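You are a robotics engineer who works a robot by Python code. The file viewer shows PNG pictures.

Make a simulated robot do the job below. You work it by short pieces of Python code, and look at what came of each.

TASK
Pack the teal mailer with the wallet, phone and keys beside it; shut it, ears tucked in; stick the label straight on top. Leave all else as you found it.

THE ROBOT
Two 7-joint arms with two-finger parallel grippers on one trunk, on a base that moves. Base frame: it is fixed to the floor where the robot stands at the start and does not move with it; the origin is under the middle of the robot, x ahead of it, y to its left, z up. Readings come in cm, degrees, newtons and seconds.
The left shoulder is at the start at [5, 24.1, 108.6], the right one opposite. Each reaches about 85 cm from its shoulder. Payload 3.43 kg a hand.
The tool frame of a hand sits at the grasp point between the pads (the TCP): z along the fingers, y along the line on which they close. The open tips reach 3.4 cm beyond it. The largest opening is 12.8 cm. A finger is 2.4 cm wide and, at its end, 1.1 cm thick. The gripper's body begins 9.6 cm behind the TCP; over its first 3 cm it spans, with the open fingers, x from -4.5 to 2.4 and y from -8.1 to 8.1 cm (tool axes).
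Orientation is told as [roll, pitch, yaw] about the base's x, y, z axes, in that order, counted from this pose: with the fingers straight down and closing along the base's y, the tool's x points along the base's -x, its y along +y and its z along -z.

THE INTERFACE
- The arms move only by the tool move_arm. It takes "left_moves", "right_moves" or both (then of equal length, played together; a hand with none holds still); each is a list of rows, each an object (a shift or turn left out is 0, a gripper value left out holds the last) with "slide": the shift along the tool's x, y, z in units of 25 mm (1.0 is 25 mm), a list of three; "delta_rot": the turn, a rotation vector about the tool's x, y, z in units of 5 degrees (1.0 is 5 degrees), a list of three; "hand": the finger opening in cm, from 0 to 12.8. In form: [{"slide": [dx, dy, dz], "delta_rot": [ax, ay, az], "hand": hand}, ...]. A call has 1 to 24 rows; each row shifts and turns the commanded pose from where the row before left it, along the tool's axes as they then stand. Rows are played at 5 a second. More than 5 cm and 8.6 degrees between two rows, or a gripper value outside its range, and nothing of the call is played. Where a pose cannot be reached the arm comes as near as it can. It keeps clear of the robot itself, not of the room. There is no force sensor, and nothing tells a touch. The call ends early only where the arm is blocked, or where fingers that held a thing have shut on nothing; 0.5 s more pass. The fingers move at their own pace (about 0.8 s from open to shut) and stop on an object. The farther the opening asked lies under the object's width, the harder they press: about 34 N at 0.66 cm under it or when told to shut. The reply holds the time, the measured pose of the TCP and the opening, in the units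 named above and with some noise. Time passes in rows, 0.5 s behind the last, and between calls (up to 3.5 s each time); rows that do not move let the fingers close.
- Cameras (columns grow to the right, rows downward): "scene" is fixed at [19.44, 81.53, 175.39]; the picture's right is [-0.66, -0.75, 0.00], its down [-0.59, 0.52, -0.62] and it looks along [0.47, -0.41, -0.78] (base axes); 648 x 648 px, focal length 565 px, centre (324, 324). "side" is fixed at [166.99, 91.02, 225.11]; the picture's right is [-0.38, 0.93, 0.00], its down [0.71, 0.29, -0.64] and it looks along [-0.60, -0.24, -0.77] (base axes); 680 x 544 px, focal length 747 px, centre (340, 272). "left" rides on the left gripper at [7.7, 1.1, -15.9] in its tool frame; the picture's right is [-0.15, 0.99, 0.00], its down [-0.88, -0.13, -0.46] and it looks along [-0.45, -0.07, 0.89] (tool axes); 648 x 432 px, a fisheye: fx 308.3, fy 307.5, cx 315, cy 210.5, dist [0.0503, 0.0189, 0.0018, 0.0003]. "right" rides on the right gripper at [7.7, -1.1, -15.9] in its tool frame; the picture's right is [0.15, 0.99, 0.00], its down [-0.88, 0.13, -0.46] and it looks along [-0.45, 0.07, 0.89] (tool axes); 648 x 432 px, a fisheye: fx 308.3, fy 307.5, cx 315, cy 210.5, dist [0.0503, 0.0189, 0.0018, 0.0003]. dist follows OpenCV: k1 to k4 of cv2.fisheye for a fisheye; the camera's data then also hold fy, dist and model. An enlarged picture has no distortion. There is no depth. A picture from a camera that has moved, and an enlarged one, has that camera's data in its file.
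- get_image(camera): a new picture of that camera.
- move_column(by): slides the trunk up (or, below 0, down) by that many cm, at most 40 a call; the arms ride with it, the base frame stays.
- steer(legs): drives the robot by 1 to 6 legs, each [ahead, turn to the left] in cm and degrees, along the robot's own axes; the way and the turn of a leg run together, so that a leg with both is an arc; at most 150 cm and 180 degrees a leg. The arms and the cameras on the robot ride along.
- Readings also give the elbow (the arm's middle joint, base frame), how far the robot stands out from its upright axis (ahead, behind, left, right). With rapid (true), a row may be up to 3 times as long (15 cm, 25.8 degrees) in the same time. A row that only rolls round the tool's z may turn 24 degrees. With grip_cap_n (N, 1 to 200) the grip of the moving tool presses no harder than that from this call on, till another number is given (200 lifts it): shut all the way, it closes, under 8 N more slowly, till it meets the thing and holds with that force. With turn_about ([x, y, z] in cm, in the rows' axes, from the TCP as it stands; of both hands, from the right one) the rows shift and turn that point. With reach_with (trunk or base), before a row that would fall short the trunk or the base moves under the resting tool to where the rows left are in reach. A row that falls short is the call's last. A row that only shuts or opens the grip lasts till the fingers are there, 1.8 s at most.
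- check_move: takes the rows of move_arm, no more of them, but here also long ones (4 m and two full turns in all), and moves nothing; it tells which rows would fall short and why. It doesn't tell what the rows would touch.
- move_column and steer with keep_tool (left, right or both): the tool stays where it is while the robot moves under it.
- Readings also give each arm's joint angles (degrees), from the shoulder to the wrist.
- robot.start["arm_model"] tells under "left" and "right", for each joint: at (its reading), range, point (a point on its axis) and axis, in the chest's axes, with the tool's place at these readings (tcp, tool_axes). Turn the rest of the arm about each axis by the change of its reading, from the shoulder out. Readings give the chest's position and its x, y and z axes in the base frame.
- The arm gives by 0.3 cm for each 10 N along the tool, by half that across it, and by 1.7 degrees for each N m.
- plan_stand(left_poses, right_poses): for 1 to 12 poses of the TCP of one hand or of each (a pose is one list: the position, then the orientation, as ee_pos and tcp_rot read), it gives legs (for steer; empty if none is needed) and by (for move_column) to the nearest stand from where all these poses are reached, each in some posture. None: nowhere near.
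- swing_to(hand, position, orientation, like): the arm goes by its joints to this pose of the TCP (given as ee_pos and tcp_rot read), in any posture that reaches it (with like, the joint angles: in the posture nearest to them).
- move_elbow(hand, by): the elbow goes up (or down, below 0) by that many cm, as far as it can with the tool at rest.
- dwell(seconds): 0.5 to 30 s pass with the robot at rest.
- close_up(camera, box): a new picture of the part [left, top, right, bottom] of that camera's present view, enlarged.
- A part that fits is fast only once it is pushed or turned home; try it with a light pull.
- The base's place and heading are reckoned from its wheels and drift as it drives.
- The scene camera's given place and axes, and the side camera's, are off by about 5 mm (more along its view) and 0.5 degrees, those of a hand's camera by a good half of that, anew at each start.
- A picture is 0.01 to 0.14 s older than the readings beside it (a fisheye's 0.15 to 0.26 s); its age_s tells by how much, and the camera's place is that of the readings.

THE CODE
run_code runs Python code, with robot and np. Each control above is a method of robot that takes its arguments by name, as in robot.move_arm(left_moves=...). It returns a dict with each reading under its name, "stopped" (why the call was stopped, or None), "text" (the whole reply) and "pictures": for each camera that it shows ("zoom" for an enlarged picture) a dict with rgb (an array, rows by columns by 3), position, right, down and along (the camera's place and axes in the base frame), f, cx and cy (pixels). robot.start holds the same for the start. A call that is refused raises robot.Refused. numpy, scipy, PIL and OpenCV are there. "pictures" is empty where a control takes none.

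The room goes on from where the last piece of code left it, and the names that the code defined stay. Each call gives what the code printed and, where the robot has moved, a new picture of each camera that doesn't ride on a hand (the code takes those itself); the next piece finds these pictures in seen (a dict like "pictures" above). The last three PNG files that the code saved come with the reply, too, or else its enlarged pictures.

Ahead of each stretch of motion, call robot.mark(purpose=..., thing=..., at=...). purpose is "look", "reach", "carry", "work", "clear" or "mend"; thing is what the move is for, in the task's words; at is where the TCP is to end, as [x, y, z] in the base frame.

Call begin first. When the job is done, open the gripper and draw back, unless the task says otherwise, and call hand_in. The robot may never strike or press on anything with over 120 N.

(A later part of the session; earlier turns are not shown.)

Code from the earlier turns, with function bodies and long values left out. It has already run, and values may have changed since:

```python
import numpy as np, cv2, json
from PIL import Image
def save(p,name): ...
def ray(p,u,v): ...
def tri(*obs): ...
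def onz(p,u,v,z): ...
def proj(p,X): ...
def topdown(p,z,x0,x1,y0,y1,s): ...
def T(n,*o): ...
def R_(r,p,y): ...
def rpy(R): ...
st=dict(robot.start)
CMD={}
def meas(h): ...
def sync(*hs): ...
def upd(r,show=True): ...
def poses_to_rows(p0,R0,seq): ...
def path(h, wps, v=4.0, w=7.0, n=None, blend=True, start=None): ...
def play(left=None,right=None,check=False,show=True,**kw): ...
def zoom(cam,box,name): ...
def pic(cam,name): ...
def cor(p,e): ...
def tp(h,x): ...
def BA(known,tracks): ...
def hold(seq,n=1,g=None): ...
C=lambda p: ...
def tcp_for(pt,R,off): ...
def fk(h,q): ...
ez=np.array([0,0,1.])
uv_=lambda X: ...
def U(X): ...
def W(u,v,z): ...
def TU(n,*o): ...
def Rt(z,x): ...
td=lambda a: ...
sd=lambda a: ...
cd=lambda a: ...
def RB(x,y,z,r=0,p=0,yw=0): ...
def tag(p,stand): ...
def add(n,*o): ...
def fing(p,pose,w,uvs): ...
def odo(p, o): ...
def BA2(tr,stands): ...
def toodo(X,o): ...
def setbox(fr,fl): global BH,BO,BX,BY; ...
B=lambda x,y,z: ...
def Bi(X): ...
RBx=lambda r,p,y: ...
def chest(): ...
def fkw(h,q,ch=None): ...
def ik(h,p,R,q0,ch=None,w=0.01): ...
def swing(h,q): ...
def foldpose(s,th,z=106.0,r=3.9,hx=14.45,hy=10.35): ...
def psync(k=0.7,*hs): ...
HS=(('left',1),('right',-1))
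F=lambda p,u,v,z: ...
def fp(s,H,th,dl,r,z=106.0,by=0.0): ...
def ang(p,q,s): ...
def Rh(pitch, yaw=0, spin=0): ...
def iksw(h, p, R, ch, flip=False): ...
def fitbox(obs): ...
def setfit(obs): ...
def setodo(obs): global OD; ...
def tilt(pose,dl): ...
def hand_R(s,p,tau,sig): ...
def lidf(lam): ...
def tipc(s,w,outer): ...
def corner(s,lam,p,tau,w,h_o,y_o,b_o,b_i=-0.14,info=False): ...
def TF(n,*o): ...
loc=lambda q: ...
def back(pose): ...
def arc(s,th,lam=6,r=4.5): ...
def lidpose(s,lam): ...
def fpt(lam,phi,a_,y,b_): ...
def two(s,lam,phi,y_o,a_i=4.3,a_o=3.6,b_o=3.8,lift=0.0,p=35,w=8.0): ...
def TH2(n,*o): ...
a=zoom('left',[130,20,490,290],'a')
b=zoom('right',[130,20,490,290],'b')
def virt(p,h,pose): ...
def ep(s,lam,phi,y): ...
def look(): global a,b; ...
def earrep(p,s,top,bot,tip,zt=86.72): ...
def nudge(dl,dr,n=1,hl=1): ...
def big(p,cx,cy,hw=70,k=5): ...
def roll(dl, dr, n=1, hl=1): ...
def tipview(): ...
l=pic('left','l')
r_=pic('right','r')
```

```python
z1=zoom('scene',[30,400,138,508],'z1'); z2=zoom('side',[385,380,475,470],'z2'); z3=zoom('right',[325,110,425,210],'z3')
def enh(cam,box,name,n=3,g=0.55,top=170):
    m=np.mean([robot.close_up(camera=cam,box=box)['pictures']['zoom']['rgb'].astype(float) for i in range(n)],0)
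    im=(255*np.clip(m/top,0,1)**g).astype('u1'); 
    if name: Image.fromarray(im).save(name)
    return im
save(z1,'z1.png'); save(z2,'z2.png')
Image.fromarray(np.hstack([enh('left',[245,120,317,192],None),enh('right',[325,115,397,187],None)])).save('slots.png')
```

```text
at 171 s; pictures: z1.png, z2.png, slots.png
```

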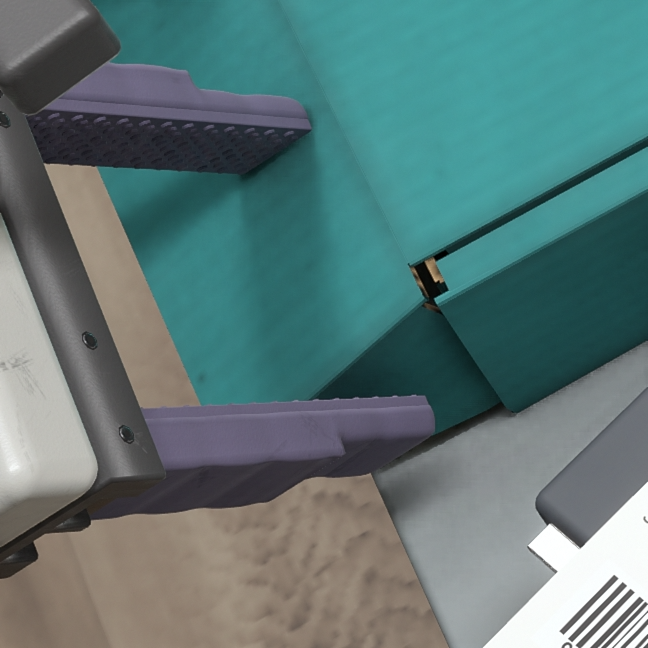

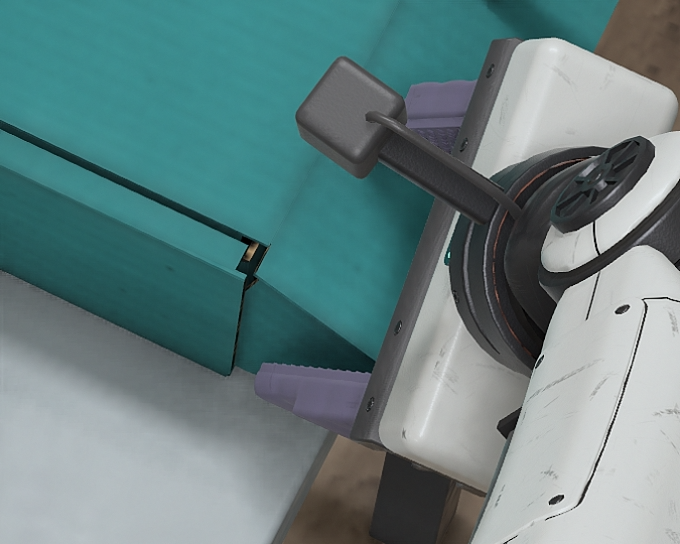

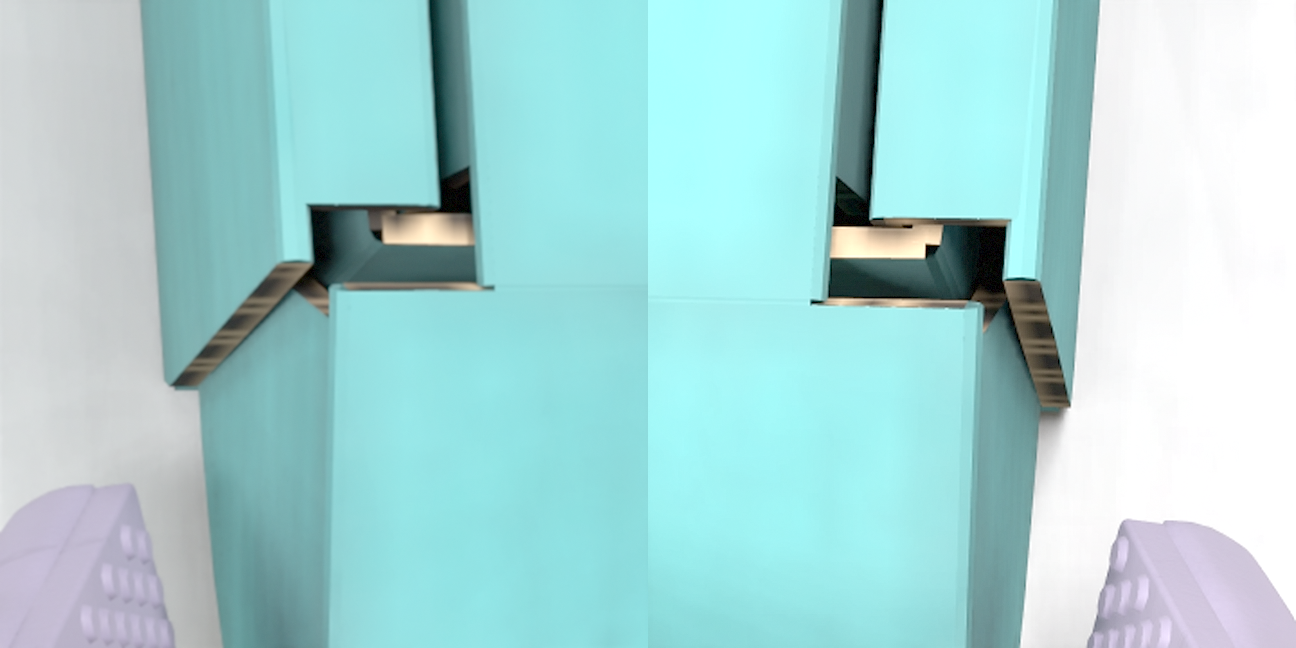

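```python
i1=enh('scene',[92,445,132,485],None,n=4,top=200,g=0.5); i2=enh('side',[398,424,438,456],None,n=4,top=200,g=0.5)
Image.fromarray(i1).save('e1.png'); Image.fromarray(i2).save('e2.png')
Image.fromarray(np.hstack([enh('left',[252,148,282,178],None,n=4),enh('right',[355,148,385,178],None,n=4)])).save('slots.png')
print(st['text'] if 'text' in st else st.keys())
```

```text
t: 171.0
left_ee_pos: [94.53, 81.97, 93.84]
left_tcp_rot: [23.6, 22.4, 95.7]
left_gripper_width: 7.97
left_joint angles: [104.8, 31.7, -122.6, 114.9, -122.2, 45.8, 113.8]
left_elbow: [129.67, 91.63, 127.62]
right_ee_pos: [76.99, 84.88, 94.13]
right_tcp_rot: [-18.1, 23.0, 70.6]
right_gripper_width: 8.04
right_joint angles: [106.5, 37.4, -123.6, 111.6, -110.1, 42.3, 86.9]
right_elbow: [51.62, 111.89, 128.06]
left joints allow a turn about the tool's z of: [310.0, -120.0]
right joints allow a turn about the tool's z of: [90.0, -270.0]
trunk travel left (down, up): [-38.7, 1.4]
robot x, y, heading: [98.76, 131.04, -103.2]
stands out: [53.1, 28.0, 45.9, 48.6]
chest position: [99.05, 131.85, 121.57]
chest axes: [[-0.2282, -0.9736, 0.0036], [0.9736, -0.2282, -0.0003], [0.0012, 0.0034, 1.0]]
at 171 s; pictures: e1.png, e2.png, slots.png
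```

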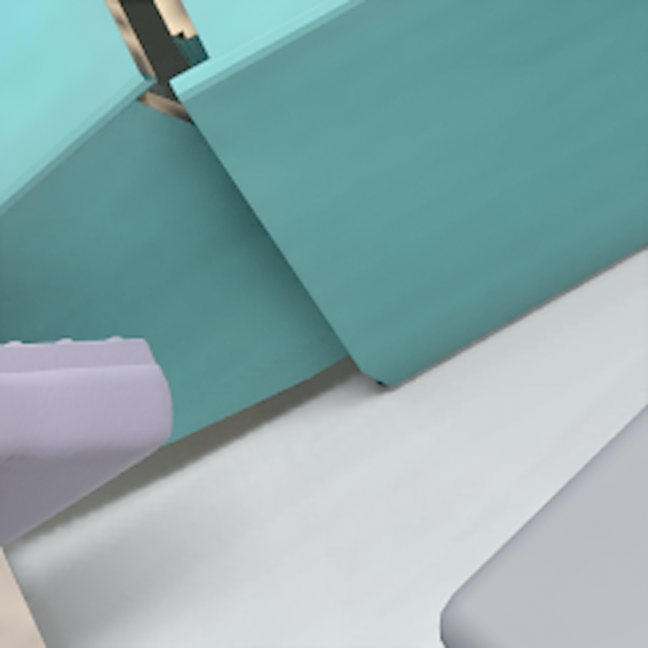

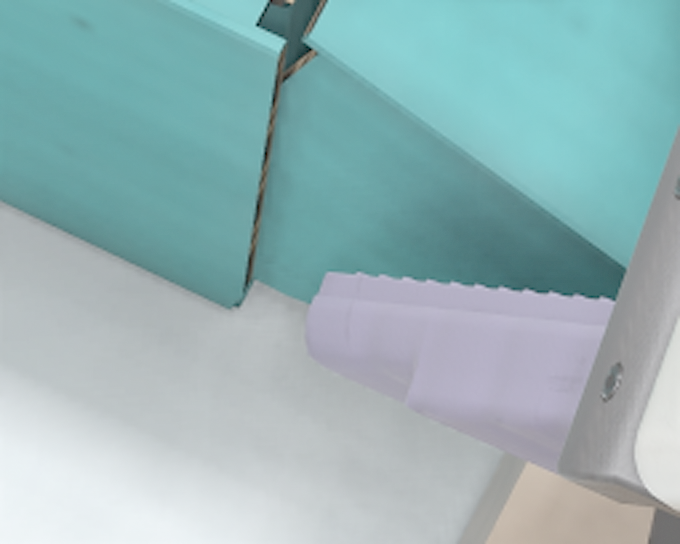

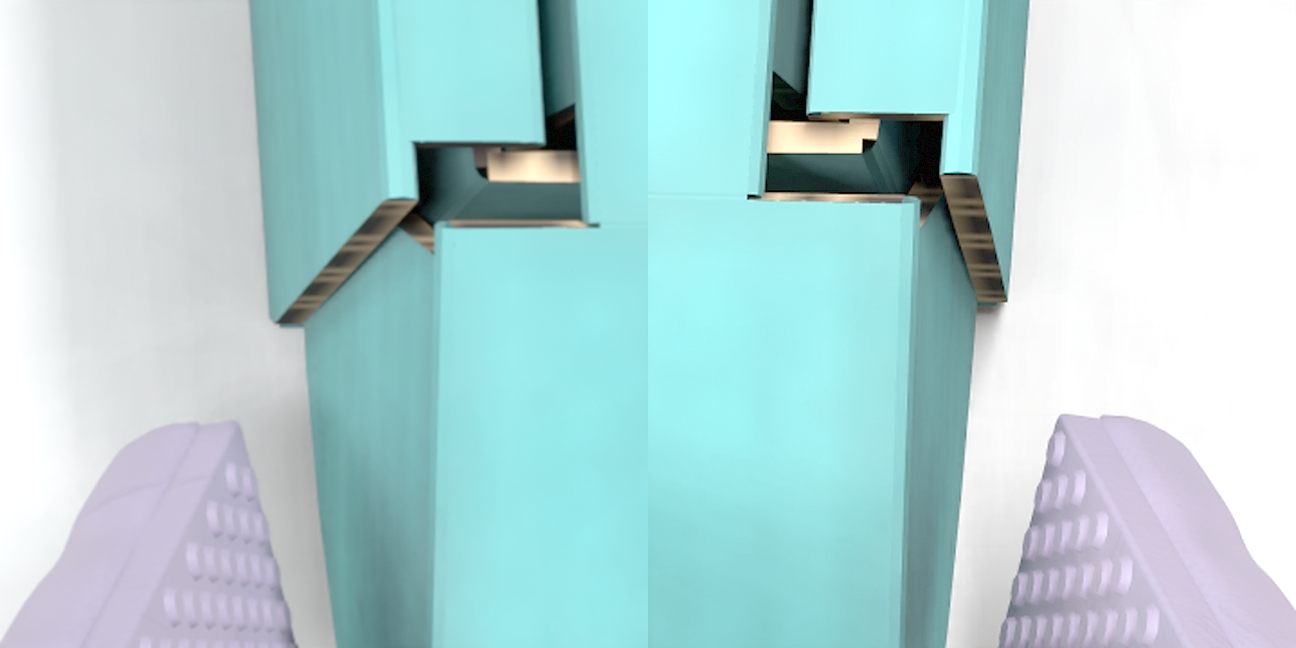

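```python
for h,s in HS:
    c=tipc(s,8,0); print(h,Bi(tp(h,c)),Bi(tp(h,c+[2.4,0,0])))
for p,pts in ((a,[(503,282),(625,282),(485,263),(465,263)]),(b,[(173,264),(48,263),(193,246),(218,247)])):
    print([Bi(onz(C(p),u,v,93.0)) for u,v in pts])
```

```text
left [-2.91  4.11 91.98] [-0.76  4.68 92.9 ]
right [-3.24 -3.83 91.83] [-1.07 -4.23 92.77]
[array([-0.46, 10.75, 93.  ]), array([-0.45,  9.52, 93.  ]), array([-0.28, 10.92, 93.  ]), array([-0.29, 11.11, 93.  ])]
[array([ -0.27, -11.01,  93.  ]), array([-0.29, -9.81, 93.  ]), array([-9.000e-02, -1.119e+01,  9.300e+01]), array([-9.000e-02, -1.142e+01,  9.300e+01])]
at 171 s; pictures: none, as the robot has not moved
```

```python
def fl(phi,a_,y,b_=0.12): return B(-0.33-a_*cd(phi)-b_*sd(phi),y,92.93-a_*sd(phi)+b_*cd(phi))
def push(phi,pitch,y=-3.5,off=0):
    R=Rh(pitch)
    return (tcp_for(fl(phi,5.9,y,0.12+off),R,[-1.2,0,3.4]) if pitch>=phi else tcp_for(fl(phi,3.5,y,0.12+off),R,[1.2,0,3.4])),R
w1=push(22,26,-8.0,2.2); w2=push(22,32,-3.5,1.5)
sr=path('right',[(*w1,None),(*w2,3.0)],n=8)
sr+=[(*push(22,35,off=0.6),None),(*push(24,38),None),(*push(29,41),None),(*push(34,44),None),(*push(37,46),None)]
pl,Rl=CMD['left']; cl=tipc(1,8,0)
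sl=hold(path('left',[(pl+ez*0.55,)],n=1),9)
sl+=path('left',[(tcp_for(B(-2.6,5.0,94.0),Rl,cl),),(tcp_for(B(4.0,5.2,93.9),Rl,cl),),(tcp_for(B(4.2,5.2,92.6),Rl,cl),)],n=7,start=sl[-1][:2])
for p,R,g in sr: print(Bi(p+R@[-1.2,4,3.4]),Bi(p+R@[-1.2,-4,3.4]),g)
for p,R,g in sl[9:]: print(Bi(p+R@cl),Bi(p+R@tipc(1,8,1)))
play(left=sl,right=sr,check=True)
s2=[(*push(f,min(46+(f-37)*0.6,58)),None) for f in np.linspace(37,90,10)]
play(right=sr+s2,check=True)
```

```text
[ -3.95 -11.7   89.19] [-3.55 -3.93 91.05] None
[ -4.62 -11.79  90.07] [-4.32 -3.92 91.48] None
[ -5.28 -11.87  90.96] [-5.08 -3.93 91.92] None
[ -5.94 -11.94  91.86] [-5.84 -3.96 92.37] None
[ -6.61 -12.    92.78] [-6.6  -4.   92.83] None
[ -6.57 -10.27  92.62] [-6.57 -2.27 92.62] 3.0
[-6.46 -8.36 92.34] [-6.46 -0.36 92.34] 3.0
[-6.41 -7.5  92.22] [-6.41  0.5  92.22] 3.0
[-6.07 -7.5  91.39] [-6.07  0.5  91.39] None
[-5.77 -7.5  90.64] [-5.77  0.5  90.64] None
[-5.55 -7.5  90.17] [-5.55  0.5  90.17] None
[-5.29 -7.5  89.73] [-5.29  0.5  89.73] None
[-5.11 -7.5  89.48] [-5.11  0.5  89.48] None
[-2.88  4.13 91.63] [-3.65 11.61 88.89]
[-2.78  4.46 92.53] [-3.54 11.94 89.78]
[-2.43  5.01 94.  ] [-3.2  12.48 91.25]
[-0.69  5.06 93.97] [-1.46 12.53 91.22]
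[ 1.05  5.11 93.94] [ 0.28 12.59 91.2 ]
[ 2.79  5.16 93.92] [ 2.03 12.64 91.17]
[ 4.08  5.2  93.37] [ 3.32 12.67 90.63]
[ 4.2  5.2 92.6] [ 3.44 12.67 89.85]
every row is in reach
every row is in reach
at 171 s; pictures: scene, side
```

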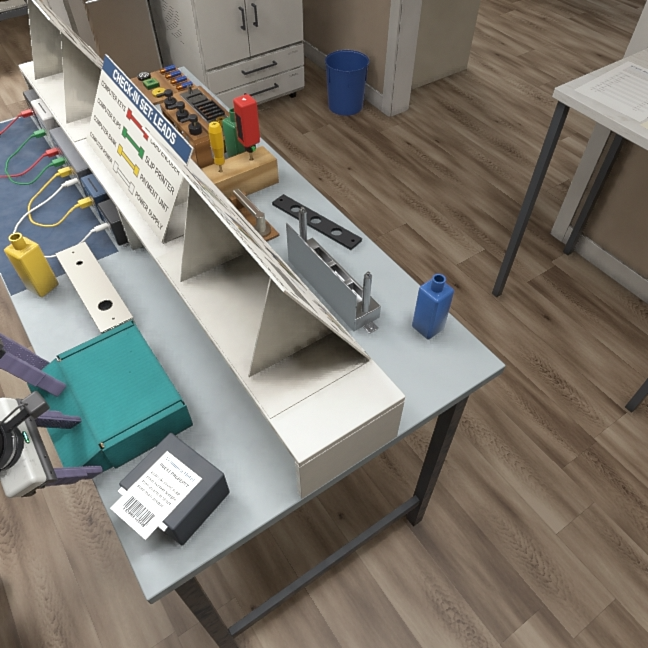

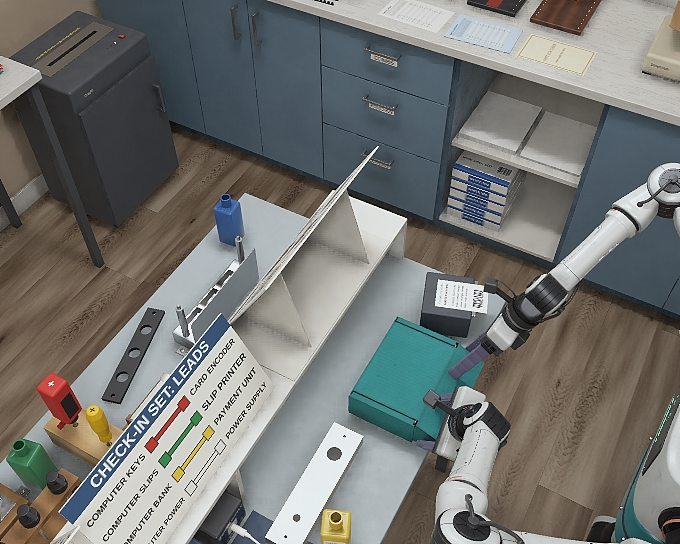

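```python
pr,Rr=CMD['right']
sr=[(pr+ez*0.95,Rr,None)]
sr+=path('right',[(*w1,None),(*w2,3.0)],n=7,start=sr[-1][:2])
sr[4]=(*sr[4][:2],3.0)
sr+=[(*push(22,35,off=0.7),None),(*push(23,38),None),(*push(28,41),None),(*push(33,44),None),(*push(37,46),None)]
sl=[sl[0]]+sl
robot.mark(purpose='work',thing='teal mailer: fold the front flap down, ears into the slots',at=[float(x) for x in sr[-1][0]])
play(left=hold(sl,1),right=sr)
l=pic('left','l'); r_=pic('right','r'); z1=zoom('scene',[0,320,200,520],'z1'); z2=zoom('side',[340,300,520,460],'z2')
Image.fromarray(np.hstack([l['rgb'],r_['rgb']])).save('hands.png')
```

```text
t 174.9 stopped None base [98.76, 131.04, -103.2] chest z 121.6
  left [94.3, 75.0, 95.01] [22.5, 21.8, 95.2] w 7.96 q [105.2, 29.7, -121.9, 99.6, -105.9, 41.1, 94.0] elb [128.82, 91.77, 127.95]
  right [82.82, 87.07, 93.16] [-0.2, 46.6, 80.8] w 3.01 q [103.4, 14.6, -128.9, 122.5, -146.2, 73.0, 125.1] elb [61.35, 104.48, 127.52]
  err left [-0.13  0.23  0.4 ] [-0.2  0.8 -0.3]
  err right [0.27 0.1  0.46] [-0.6 -0.  -0.1]
at 175 s; pictures: scene, side, z1.png, z2.png, hands.png
```

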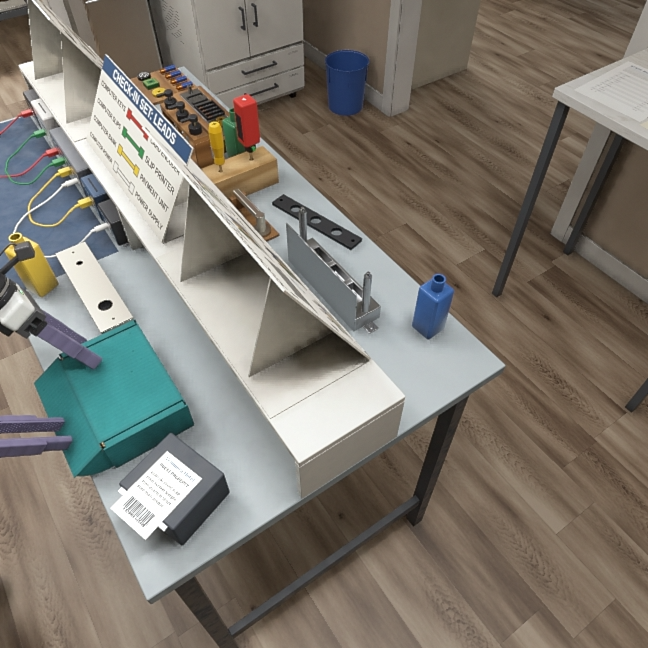

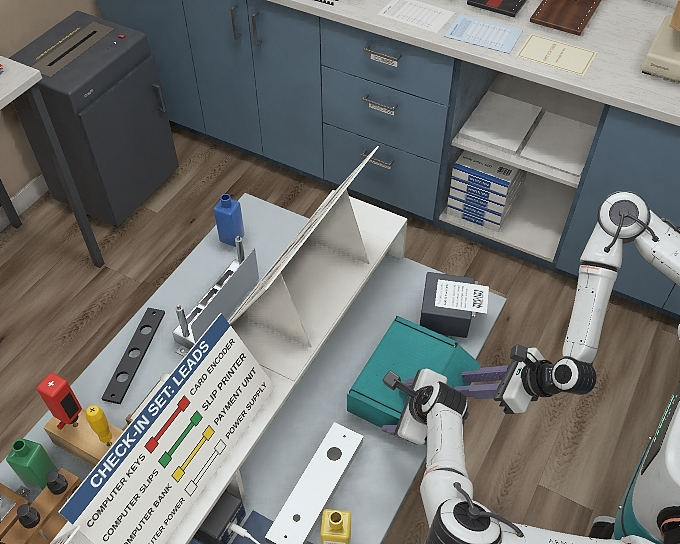

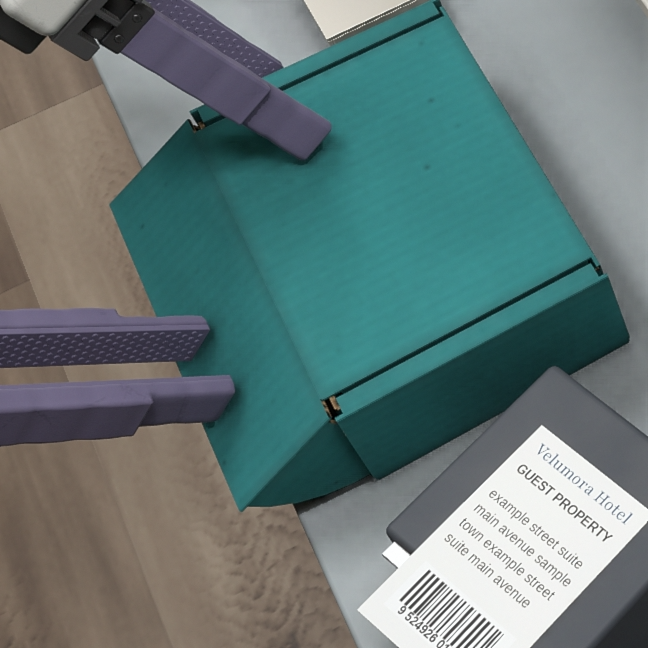

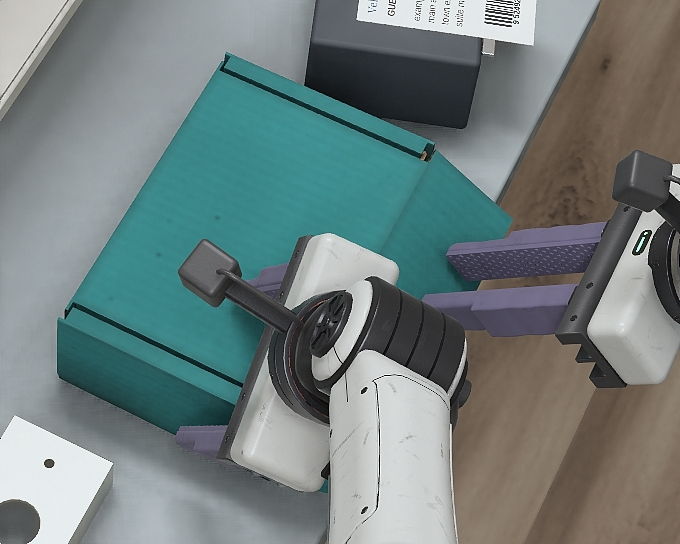

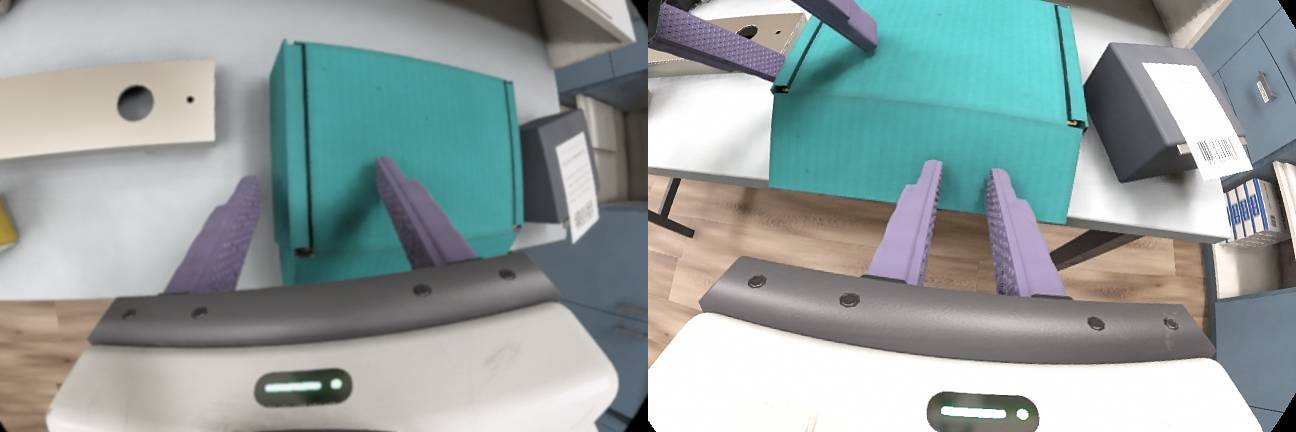

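```python
e=TF('flap right end',(z1,243,511),(z2,514,220)); h_=TF('flap right hinge',(z1,332,419),(z2,437,152))
d=Bi(h_)-Bi(e); print('phi',np.degrees(np.arctan2(d[2],d[0])))
TF('back right',(z1,606,277),(z2,226,53))
print('left hinge',F(z1,189,120,93),'right hinge',F(z1,332,419,93))
print(Bi(tp('right',[-1.2,0,3.4])),Bi(tp('right',[1.2,0,3.4])),Bi(tp('left',cl)))
a=zoom('left',[265,215,345,295],'a'); b=zoom('right',[390,90,470,170],'b'); z3=zoom('scene',[40,400,130,490],'z3')
```

```text
flap right end [ -5.8  -10.92  89.09] 0.08
flap right hinge [-8.000e-02 -1.095e+01  9.264e+01] 0.07
phi 31.82495307073363
back right [ 14.75 -11.43  92.85] 0.07
left hinge [ 0.16 10.71 93.  ] right hinge [ 2.000e-02 -1.117e+01  9.300e+01]
[-5.23 -3.25 89.95] [-3.58 -3.25 91.7 ] [ 3.98  5.   93.07]
at 175 s; pictures: a.png, b.png, z3.png
```

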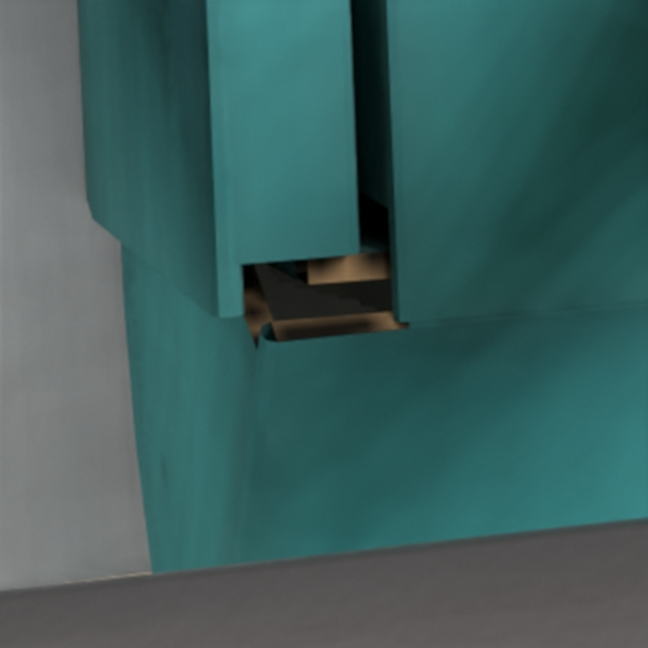

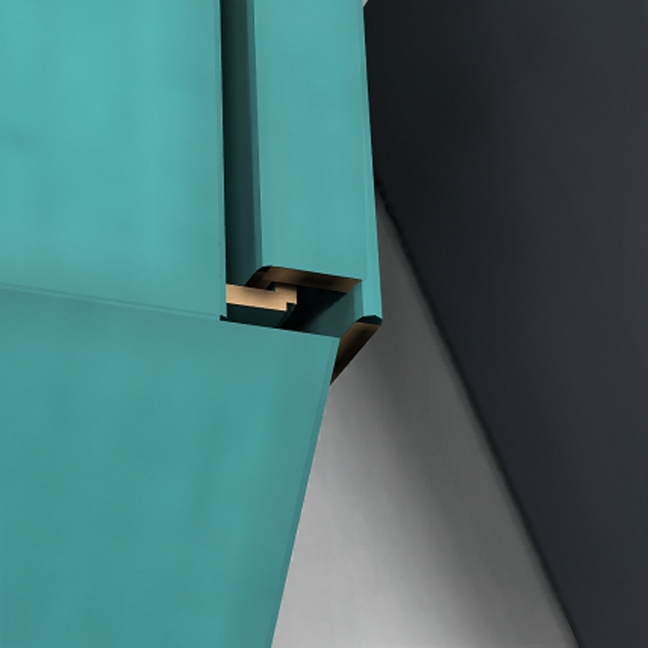

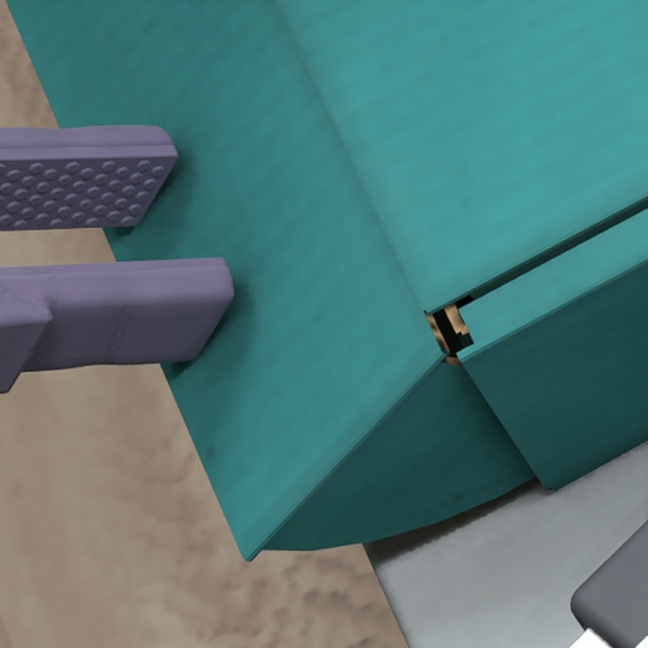

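```python
HXF=-0.1
def fl(phi,a_,y,b_=0.12): return B(HXF-a_*cd(phi)-b_*sd(phi),y,92.93-a_*sd(phi)+b_*cd(phi))
sr=[(*push(f,p,y=-3.4),None) for f,p in ((39,47),(44,50),(50,54),(55,57),(58,58))]
robot.mark(purpose='work',thing='teal mailer: push the front flap home',at=[float(x) for x in push(90,58)[0]])
play(right=sr)
print(Bi(tp('right',[-1.2,0,3.4])),Bi(tp('right',[1.2,0,3.4])),Bi(tp('left',cl)))
z1=zoom('scene',[0,320,200,520],'z1'); z2=zoom('side',[340,300,520,460],'z2')
```

```text
t 176.2 stopped None base [98.76, 131.04, -103.2] chest z 121.58
  left [94.37, 74.77, 94.9] [22.7, 22.0, 95.4] w 7.96 q [105.1, 29.8, -121.9, 99.5, -106.3, 41.0, 94.4] elb [128.51, 91.74, 127.78]
  right [82.67, 86.14, 91.19] [-0.3, 58.2, 80.8] w 3.01 q [95.6, 10.6, -134.2, 120.1, -162.9, 83.6, 133.4] elb [63.05, 103.26, 123.36]
  err right [0.2  0.33 0.38] [-0.2 -0.1  0. ]
[-3.67 -3.24 88.38] [-2.41 -3.25 90.42] [ 4.22  5.11 92.97]
at 176 s; pictures: scene, side, z1.png, z2.png
```

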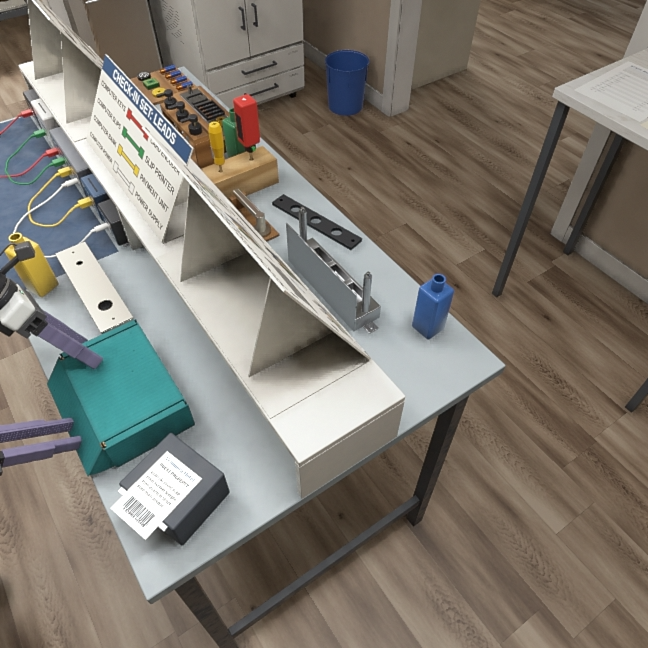

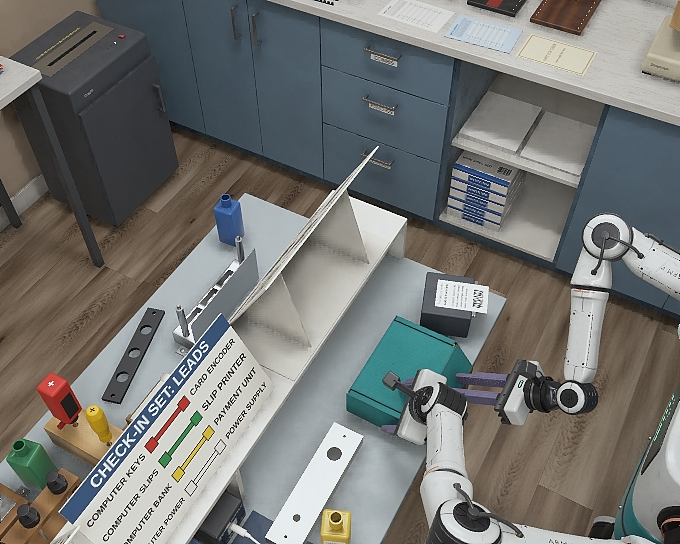

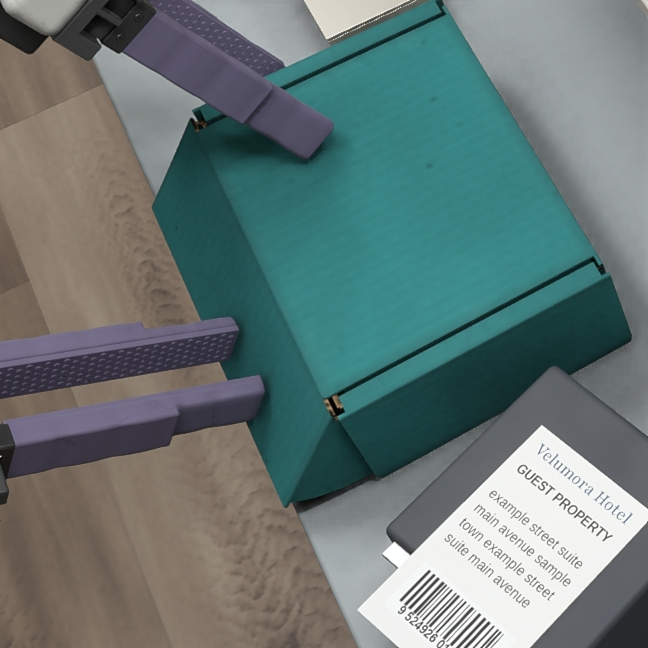

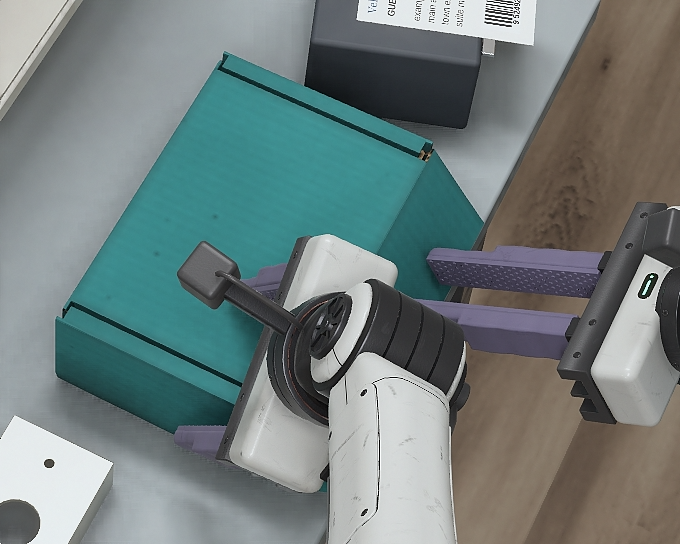

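```python
HXF=0.05
def push2(phi,pitch,a_,y=-3.3,off=0):
    R=Rh(pitch); return tcp_for(fl(phi,a_,y,0.12+off),R,[1.2,0,3.4]),R
sr=[(*push2(f,p,a_,off=o),None) for f,p,a_,o in ((59,57.5,3.5,0),(65,57,3.6,0),(72,56.5,3.75,-0.05),(79,56,3.9,-0.1),(85,55.5,4.0,-0.1),(89,55,4.1,-0.1))]
sl=path('left',[(CMD['left'][0]-ez*0.4,)],n=1)
play(left=sl,right=sr)
print(Bi(tp('right',[-1.2,0,3.4])),Bi(tp('right',[1.2,0,3.4])),Bi(tp('left',cl)))
z1=zoom('scene',[0,320,200,520],'z1'); z2=zoom('side',[340,300,520,460],'z2'); a=zoom('left',[255,205,345,295],'a')
```

```text
t 177.8 stopped None base [98.76, 131.03, -103.2] chest z 121.55
  left [94.22, 74.62, 94.95] [23.4, 22.2, 95.7] w 8.04 q [104.7, 30.2, -121.8, 99.7, -107.2, 40.2, 94.9] elb [128.87, 91.82, 127.49]
  right [82.54, 84.1, 90.17] [-0.6, 55.8, 80.8] w 3.01 q [96.2, 11.0, -134.2, 115.7, -160.8, 76.7, 131.5] elb [62.91, 103.52, 123.71]
  err left [-0.21 -0.15  0.74] [-0.7  1.5 -0.1]
  err right [0.29 0.34 0.37] [-0.8 -0.2  0.3]
[-1.76 -3.04 87.27] [-0.41 -3.04 89.25] [ 4.4   4.96 93.08]
at 178 s; pictures: scene, side, z1.png, z2.png, a.png
```

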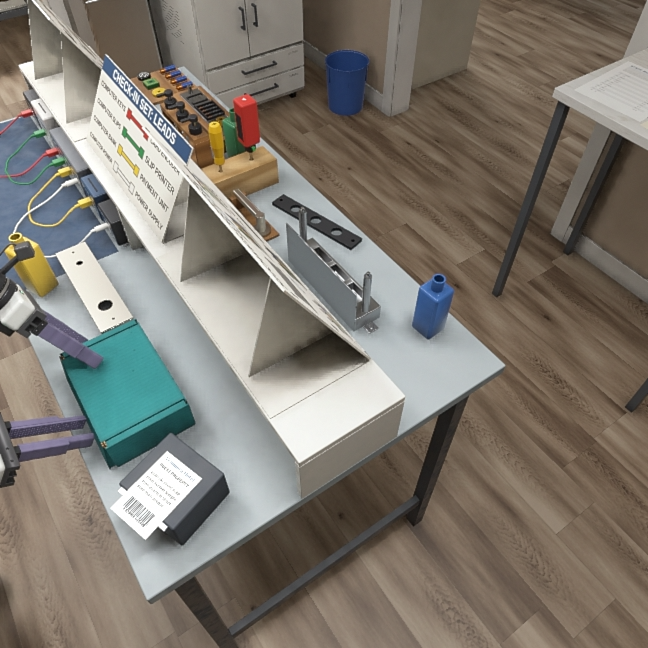

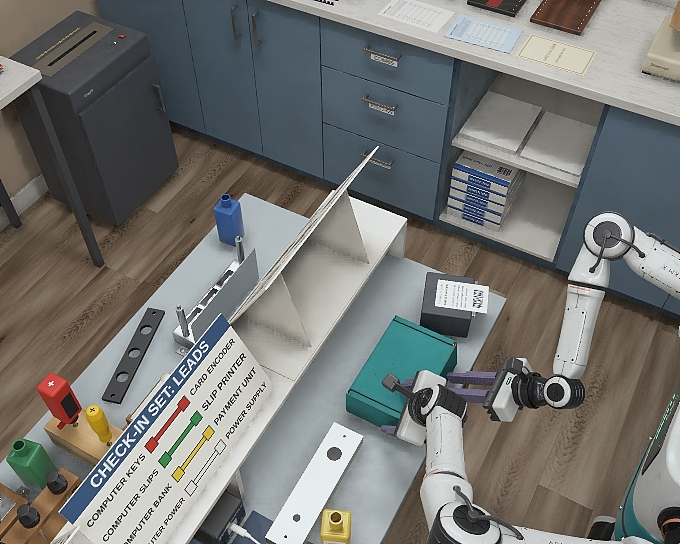

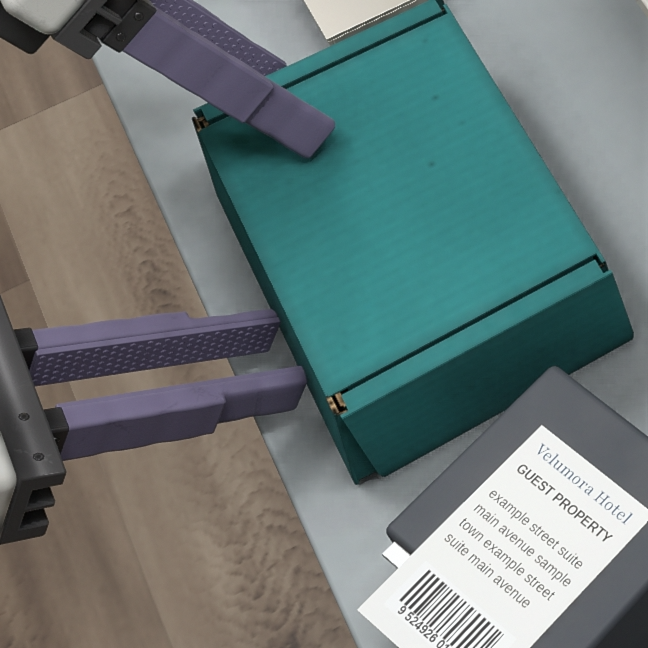

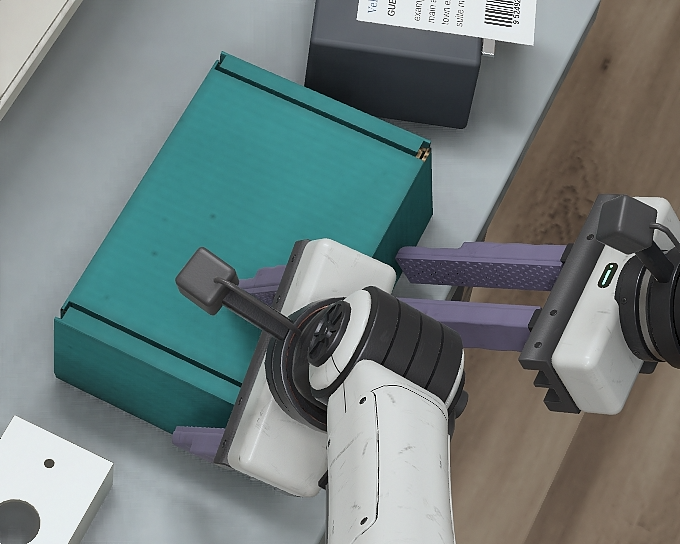

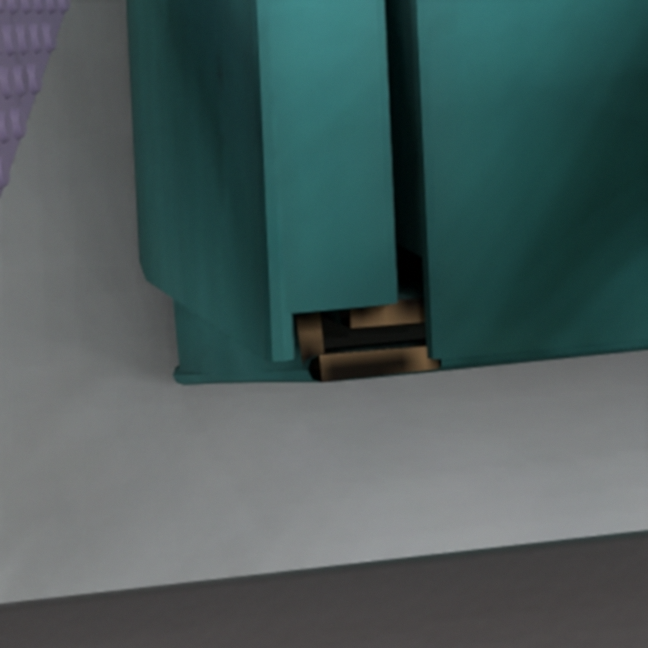

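```python
nudge((-0.2,0,0),(1.0,0,-0.05),n=3)
print(Bi(tp('right',[-1.2,0,3.4])),Bi(tp('right',[1.2,0,3.4])),Bi(tp('left',cl)))
z1=zoom('scene',[0,320,200,520],'z1'); b=zoom('right',[400,50,520,190],'b'); a=zoom('left',[255,205,345,295],'a')
```

```text
err left [-0.07 -0.69  0.73] [-1.   1.6  0.6]
  err right [0.21 0.51 0.37] [-0.5 -0.3  0.3]
[-0.92 -3.14 87.21] [ 0.43 -3.15 89.18] [ 4.79  5.2  93.07]
at 179 s; pictures: scene, side, z1.png, b.png, a.png
```

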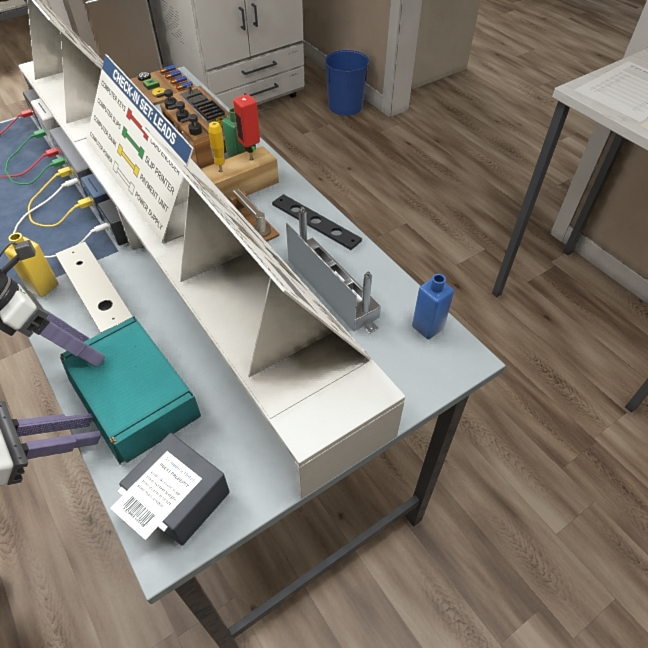

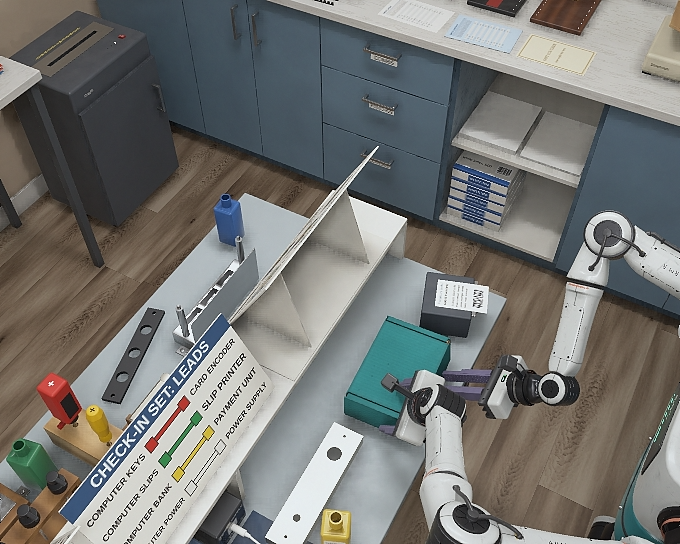

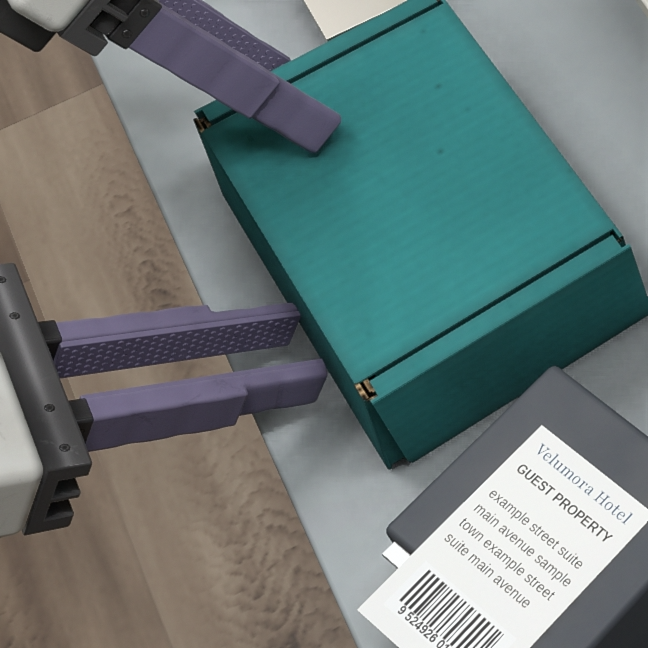

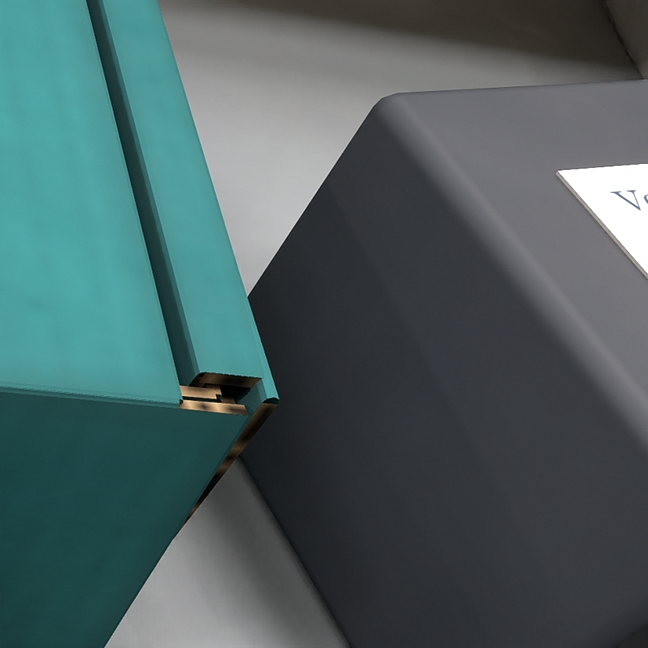

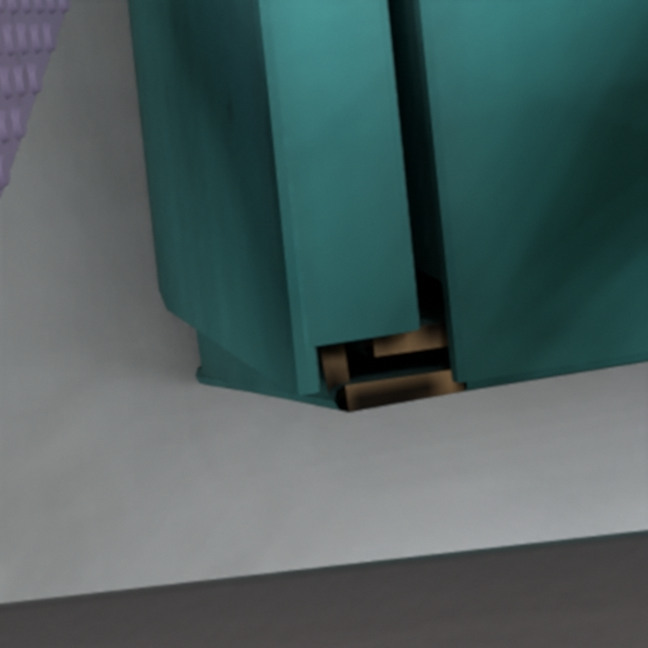

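```python
z3=zoom('scene',[100,425,145,470],'z3'); z4=zoom('side',[425,325,470,361],'z4')
Image.fromarray(enh('scene',[100,425,145,470],None,top=200)).save('z3.png'); Image.fromarray(enh('side',[425,325,470,361],None,top=200)).save('z4.png')
Image.fromarray(enh('left',[255,205,345,295],None,top=170)).save('a.png')
print('left: wall bottom',F(a,168,314,86.0),'flap bottom',F(a,200,382,86.4),'wall top',F(a,305,395,92.9),'flap top',F(a,346,410,92.9))
```

```text
left: wall bottom [ 0.23 10.79 86.  ] flap bottom [-0.56 10.5  86.4 ] wall top [ 0.35 10.84 92.9 ] flap top [ 0.18 10.46 92.9 ]
at 179 s; pictures: z3.png, z4.png, a.png
```

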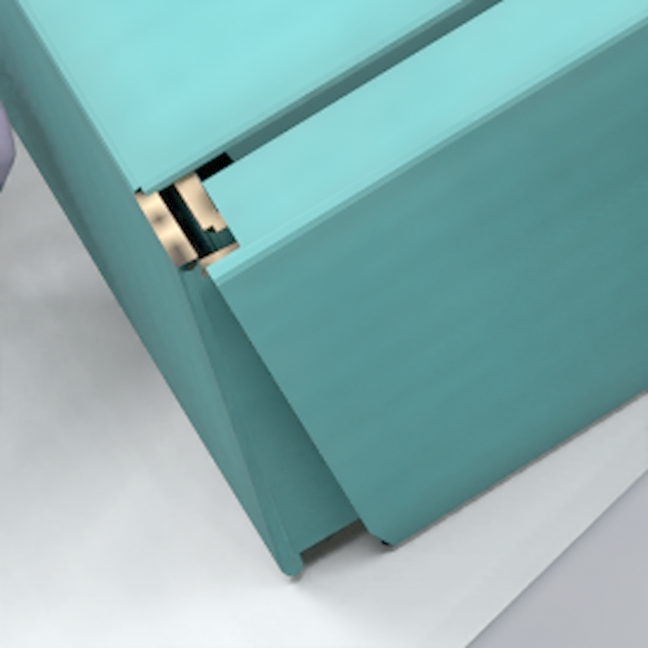

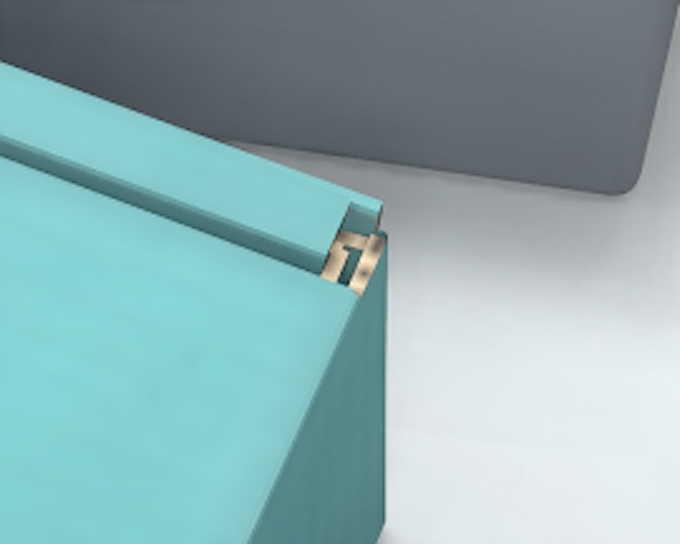

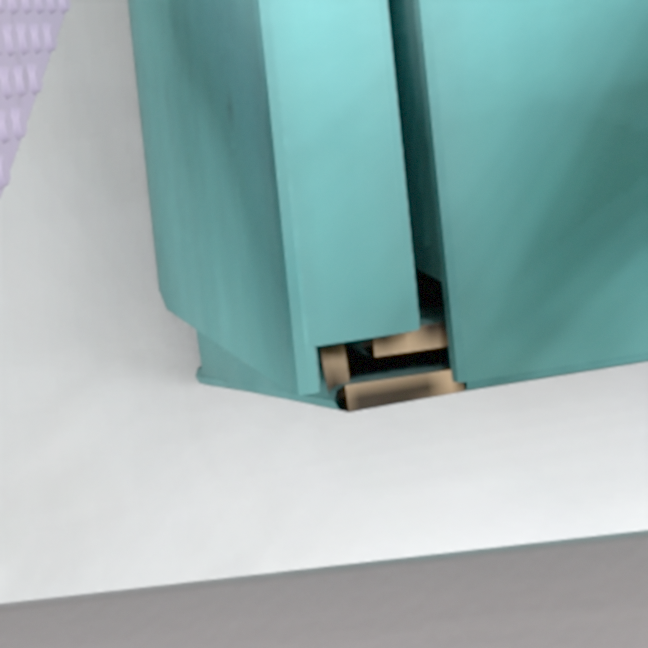

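```python
z1=zoom('scene',[30,300,220,490],'z1'); z2=zoom('side',[330,300,490,428],'z2'); l=pic('left','l')
```

```text
at 179 s; pictures: z1.png, z2.png, l.png
```

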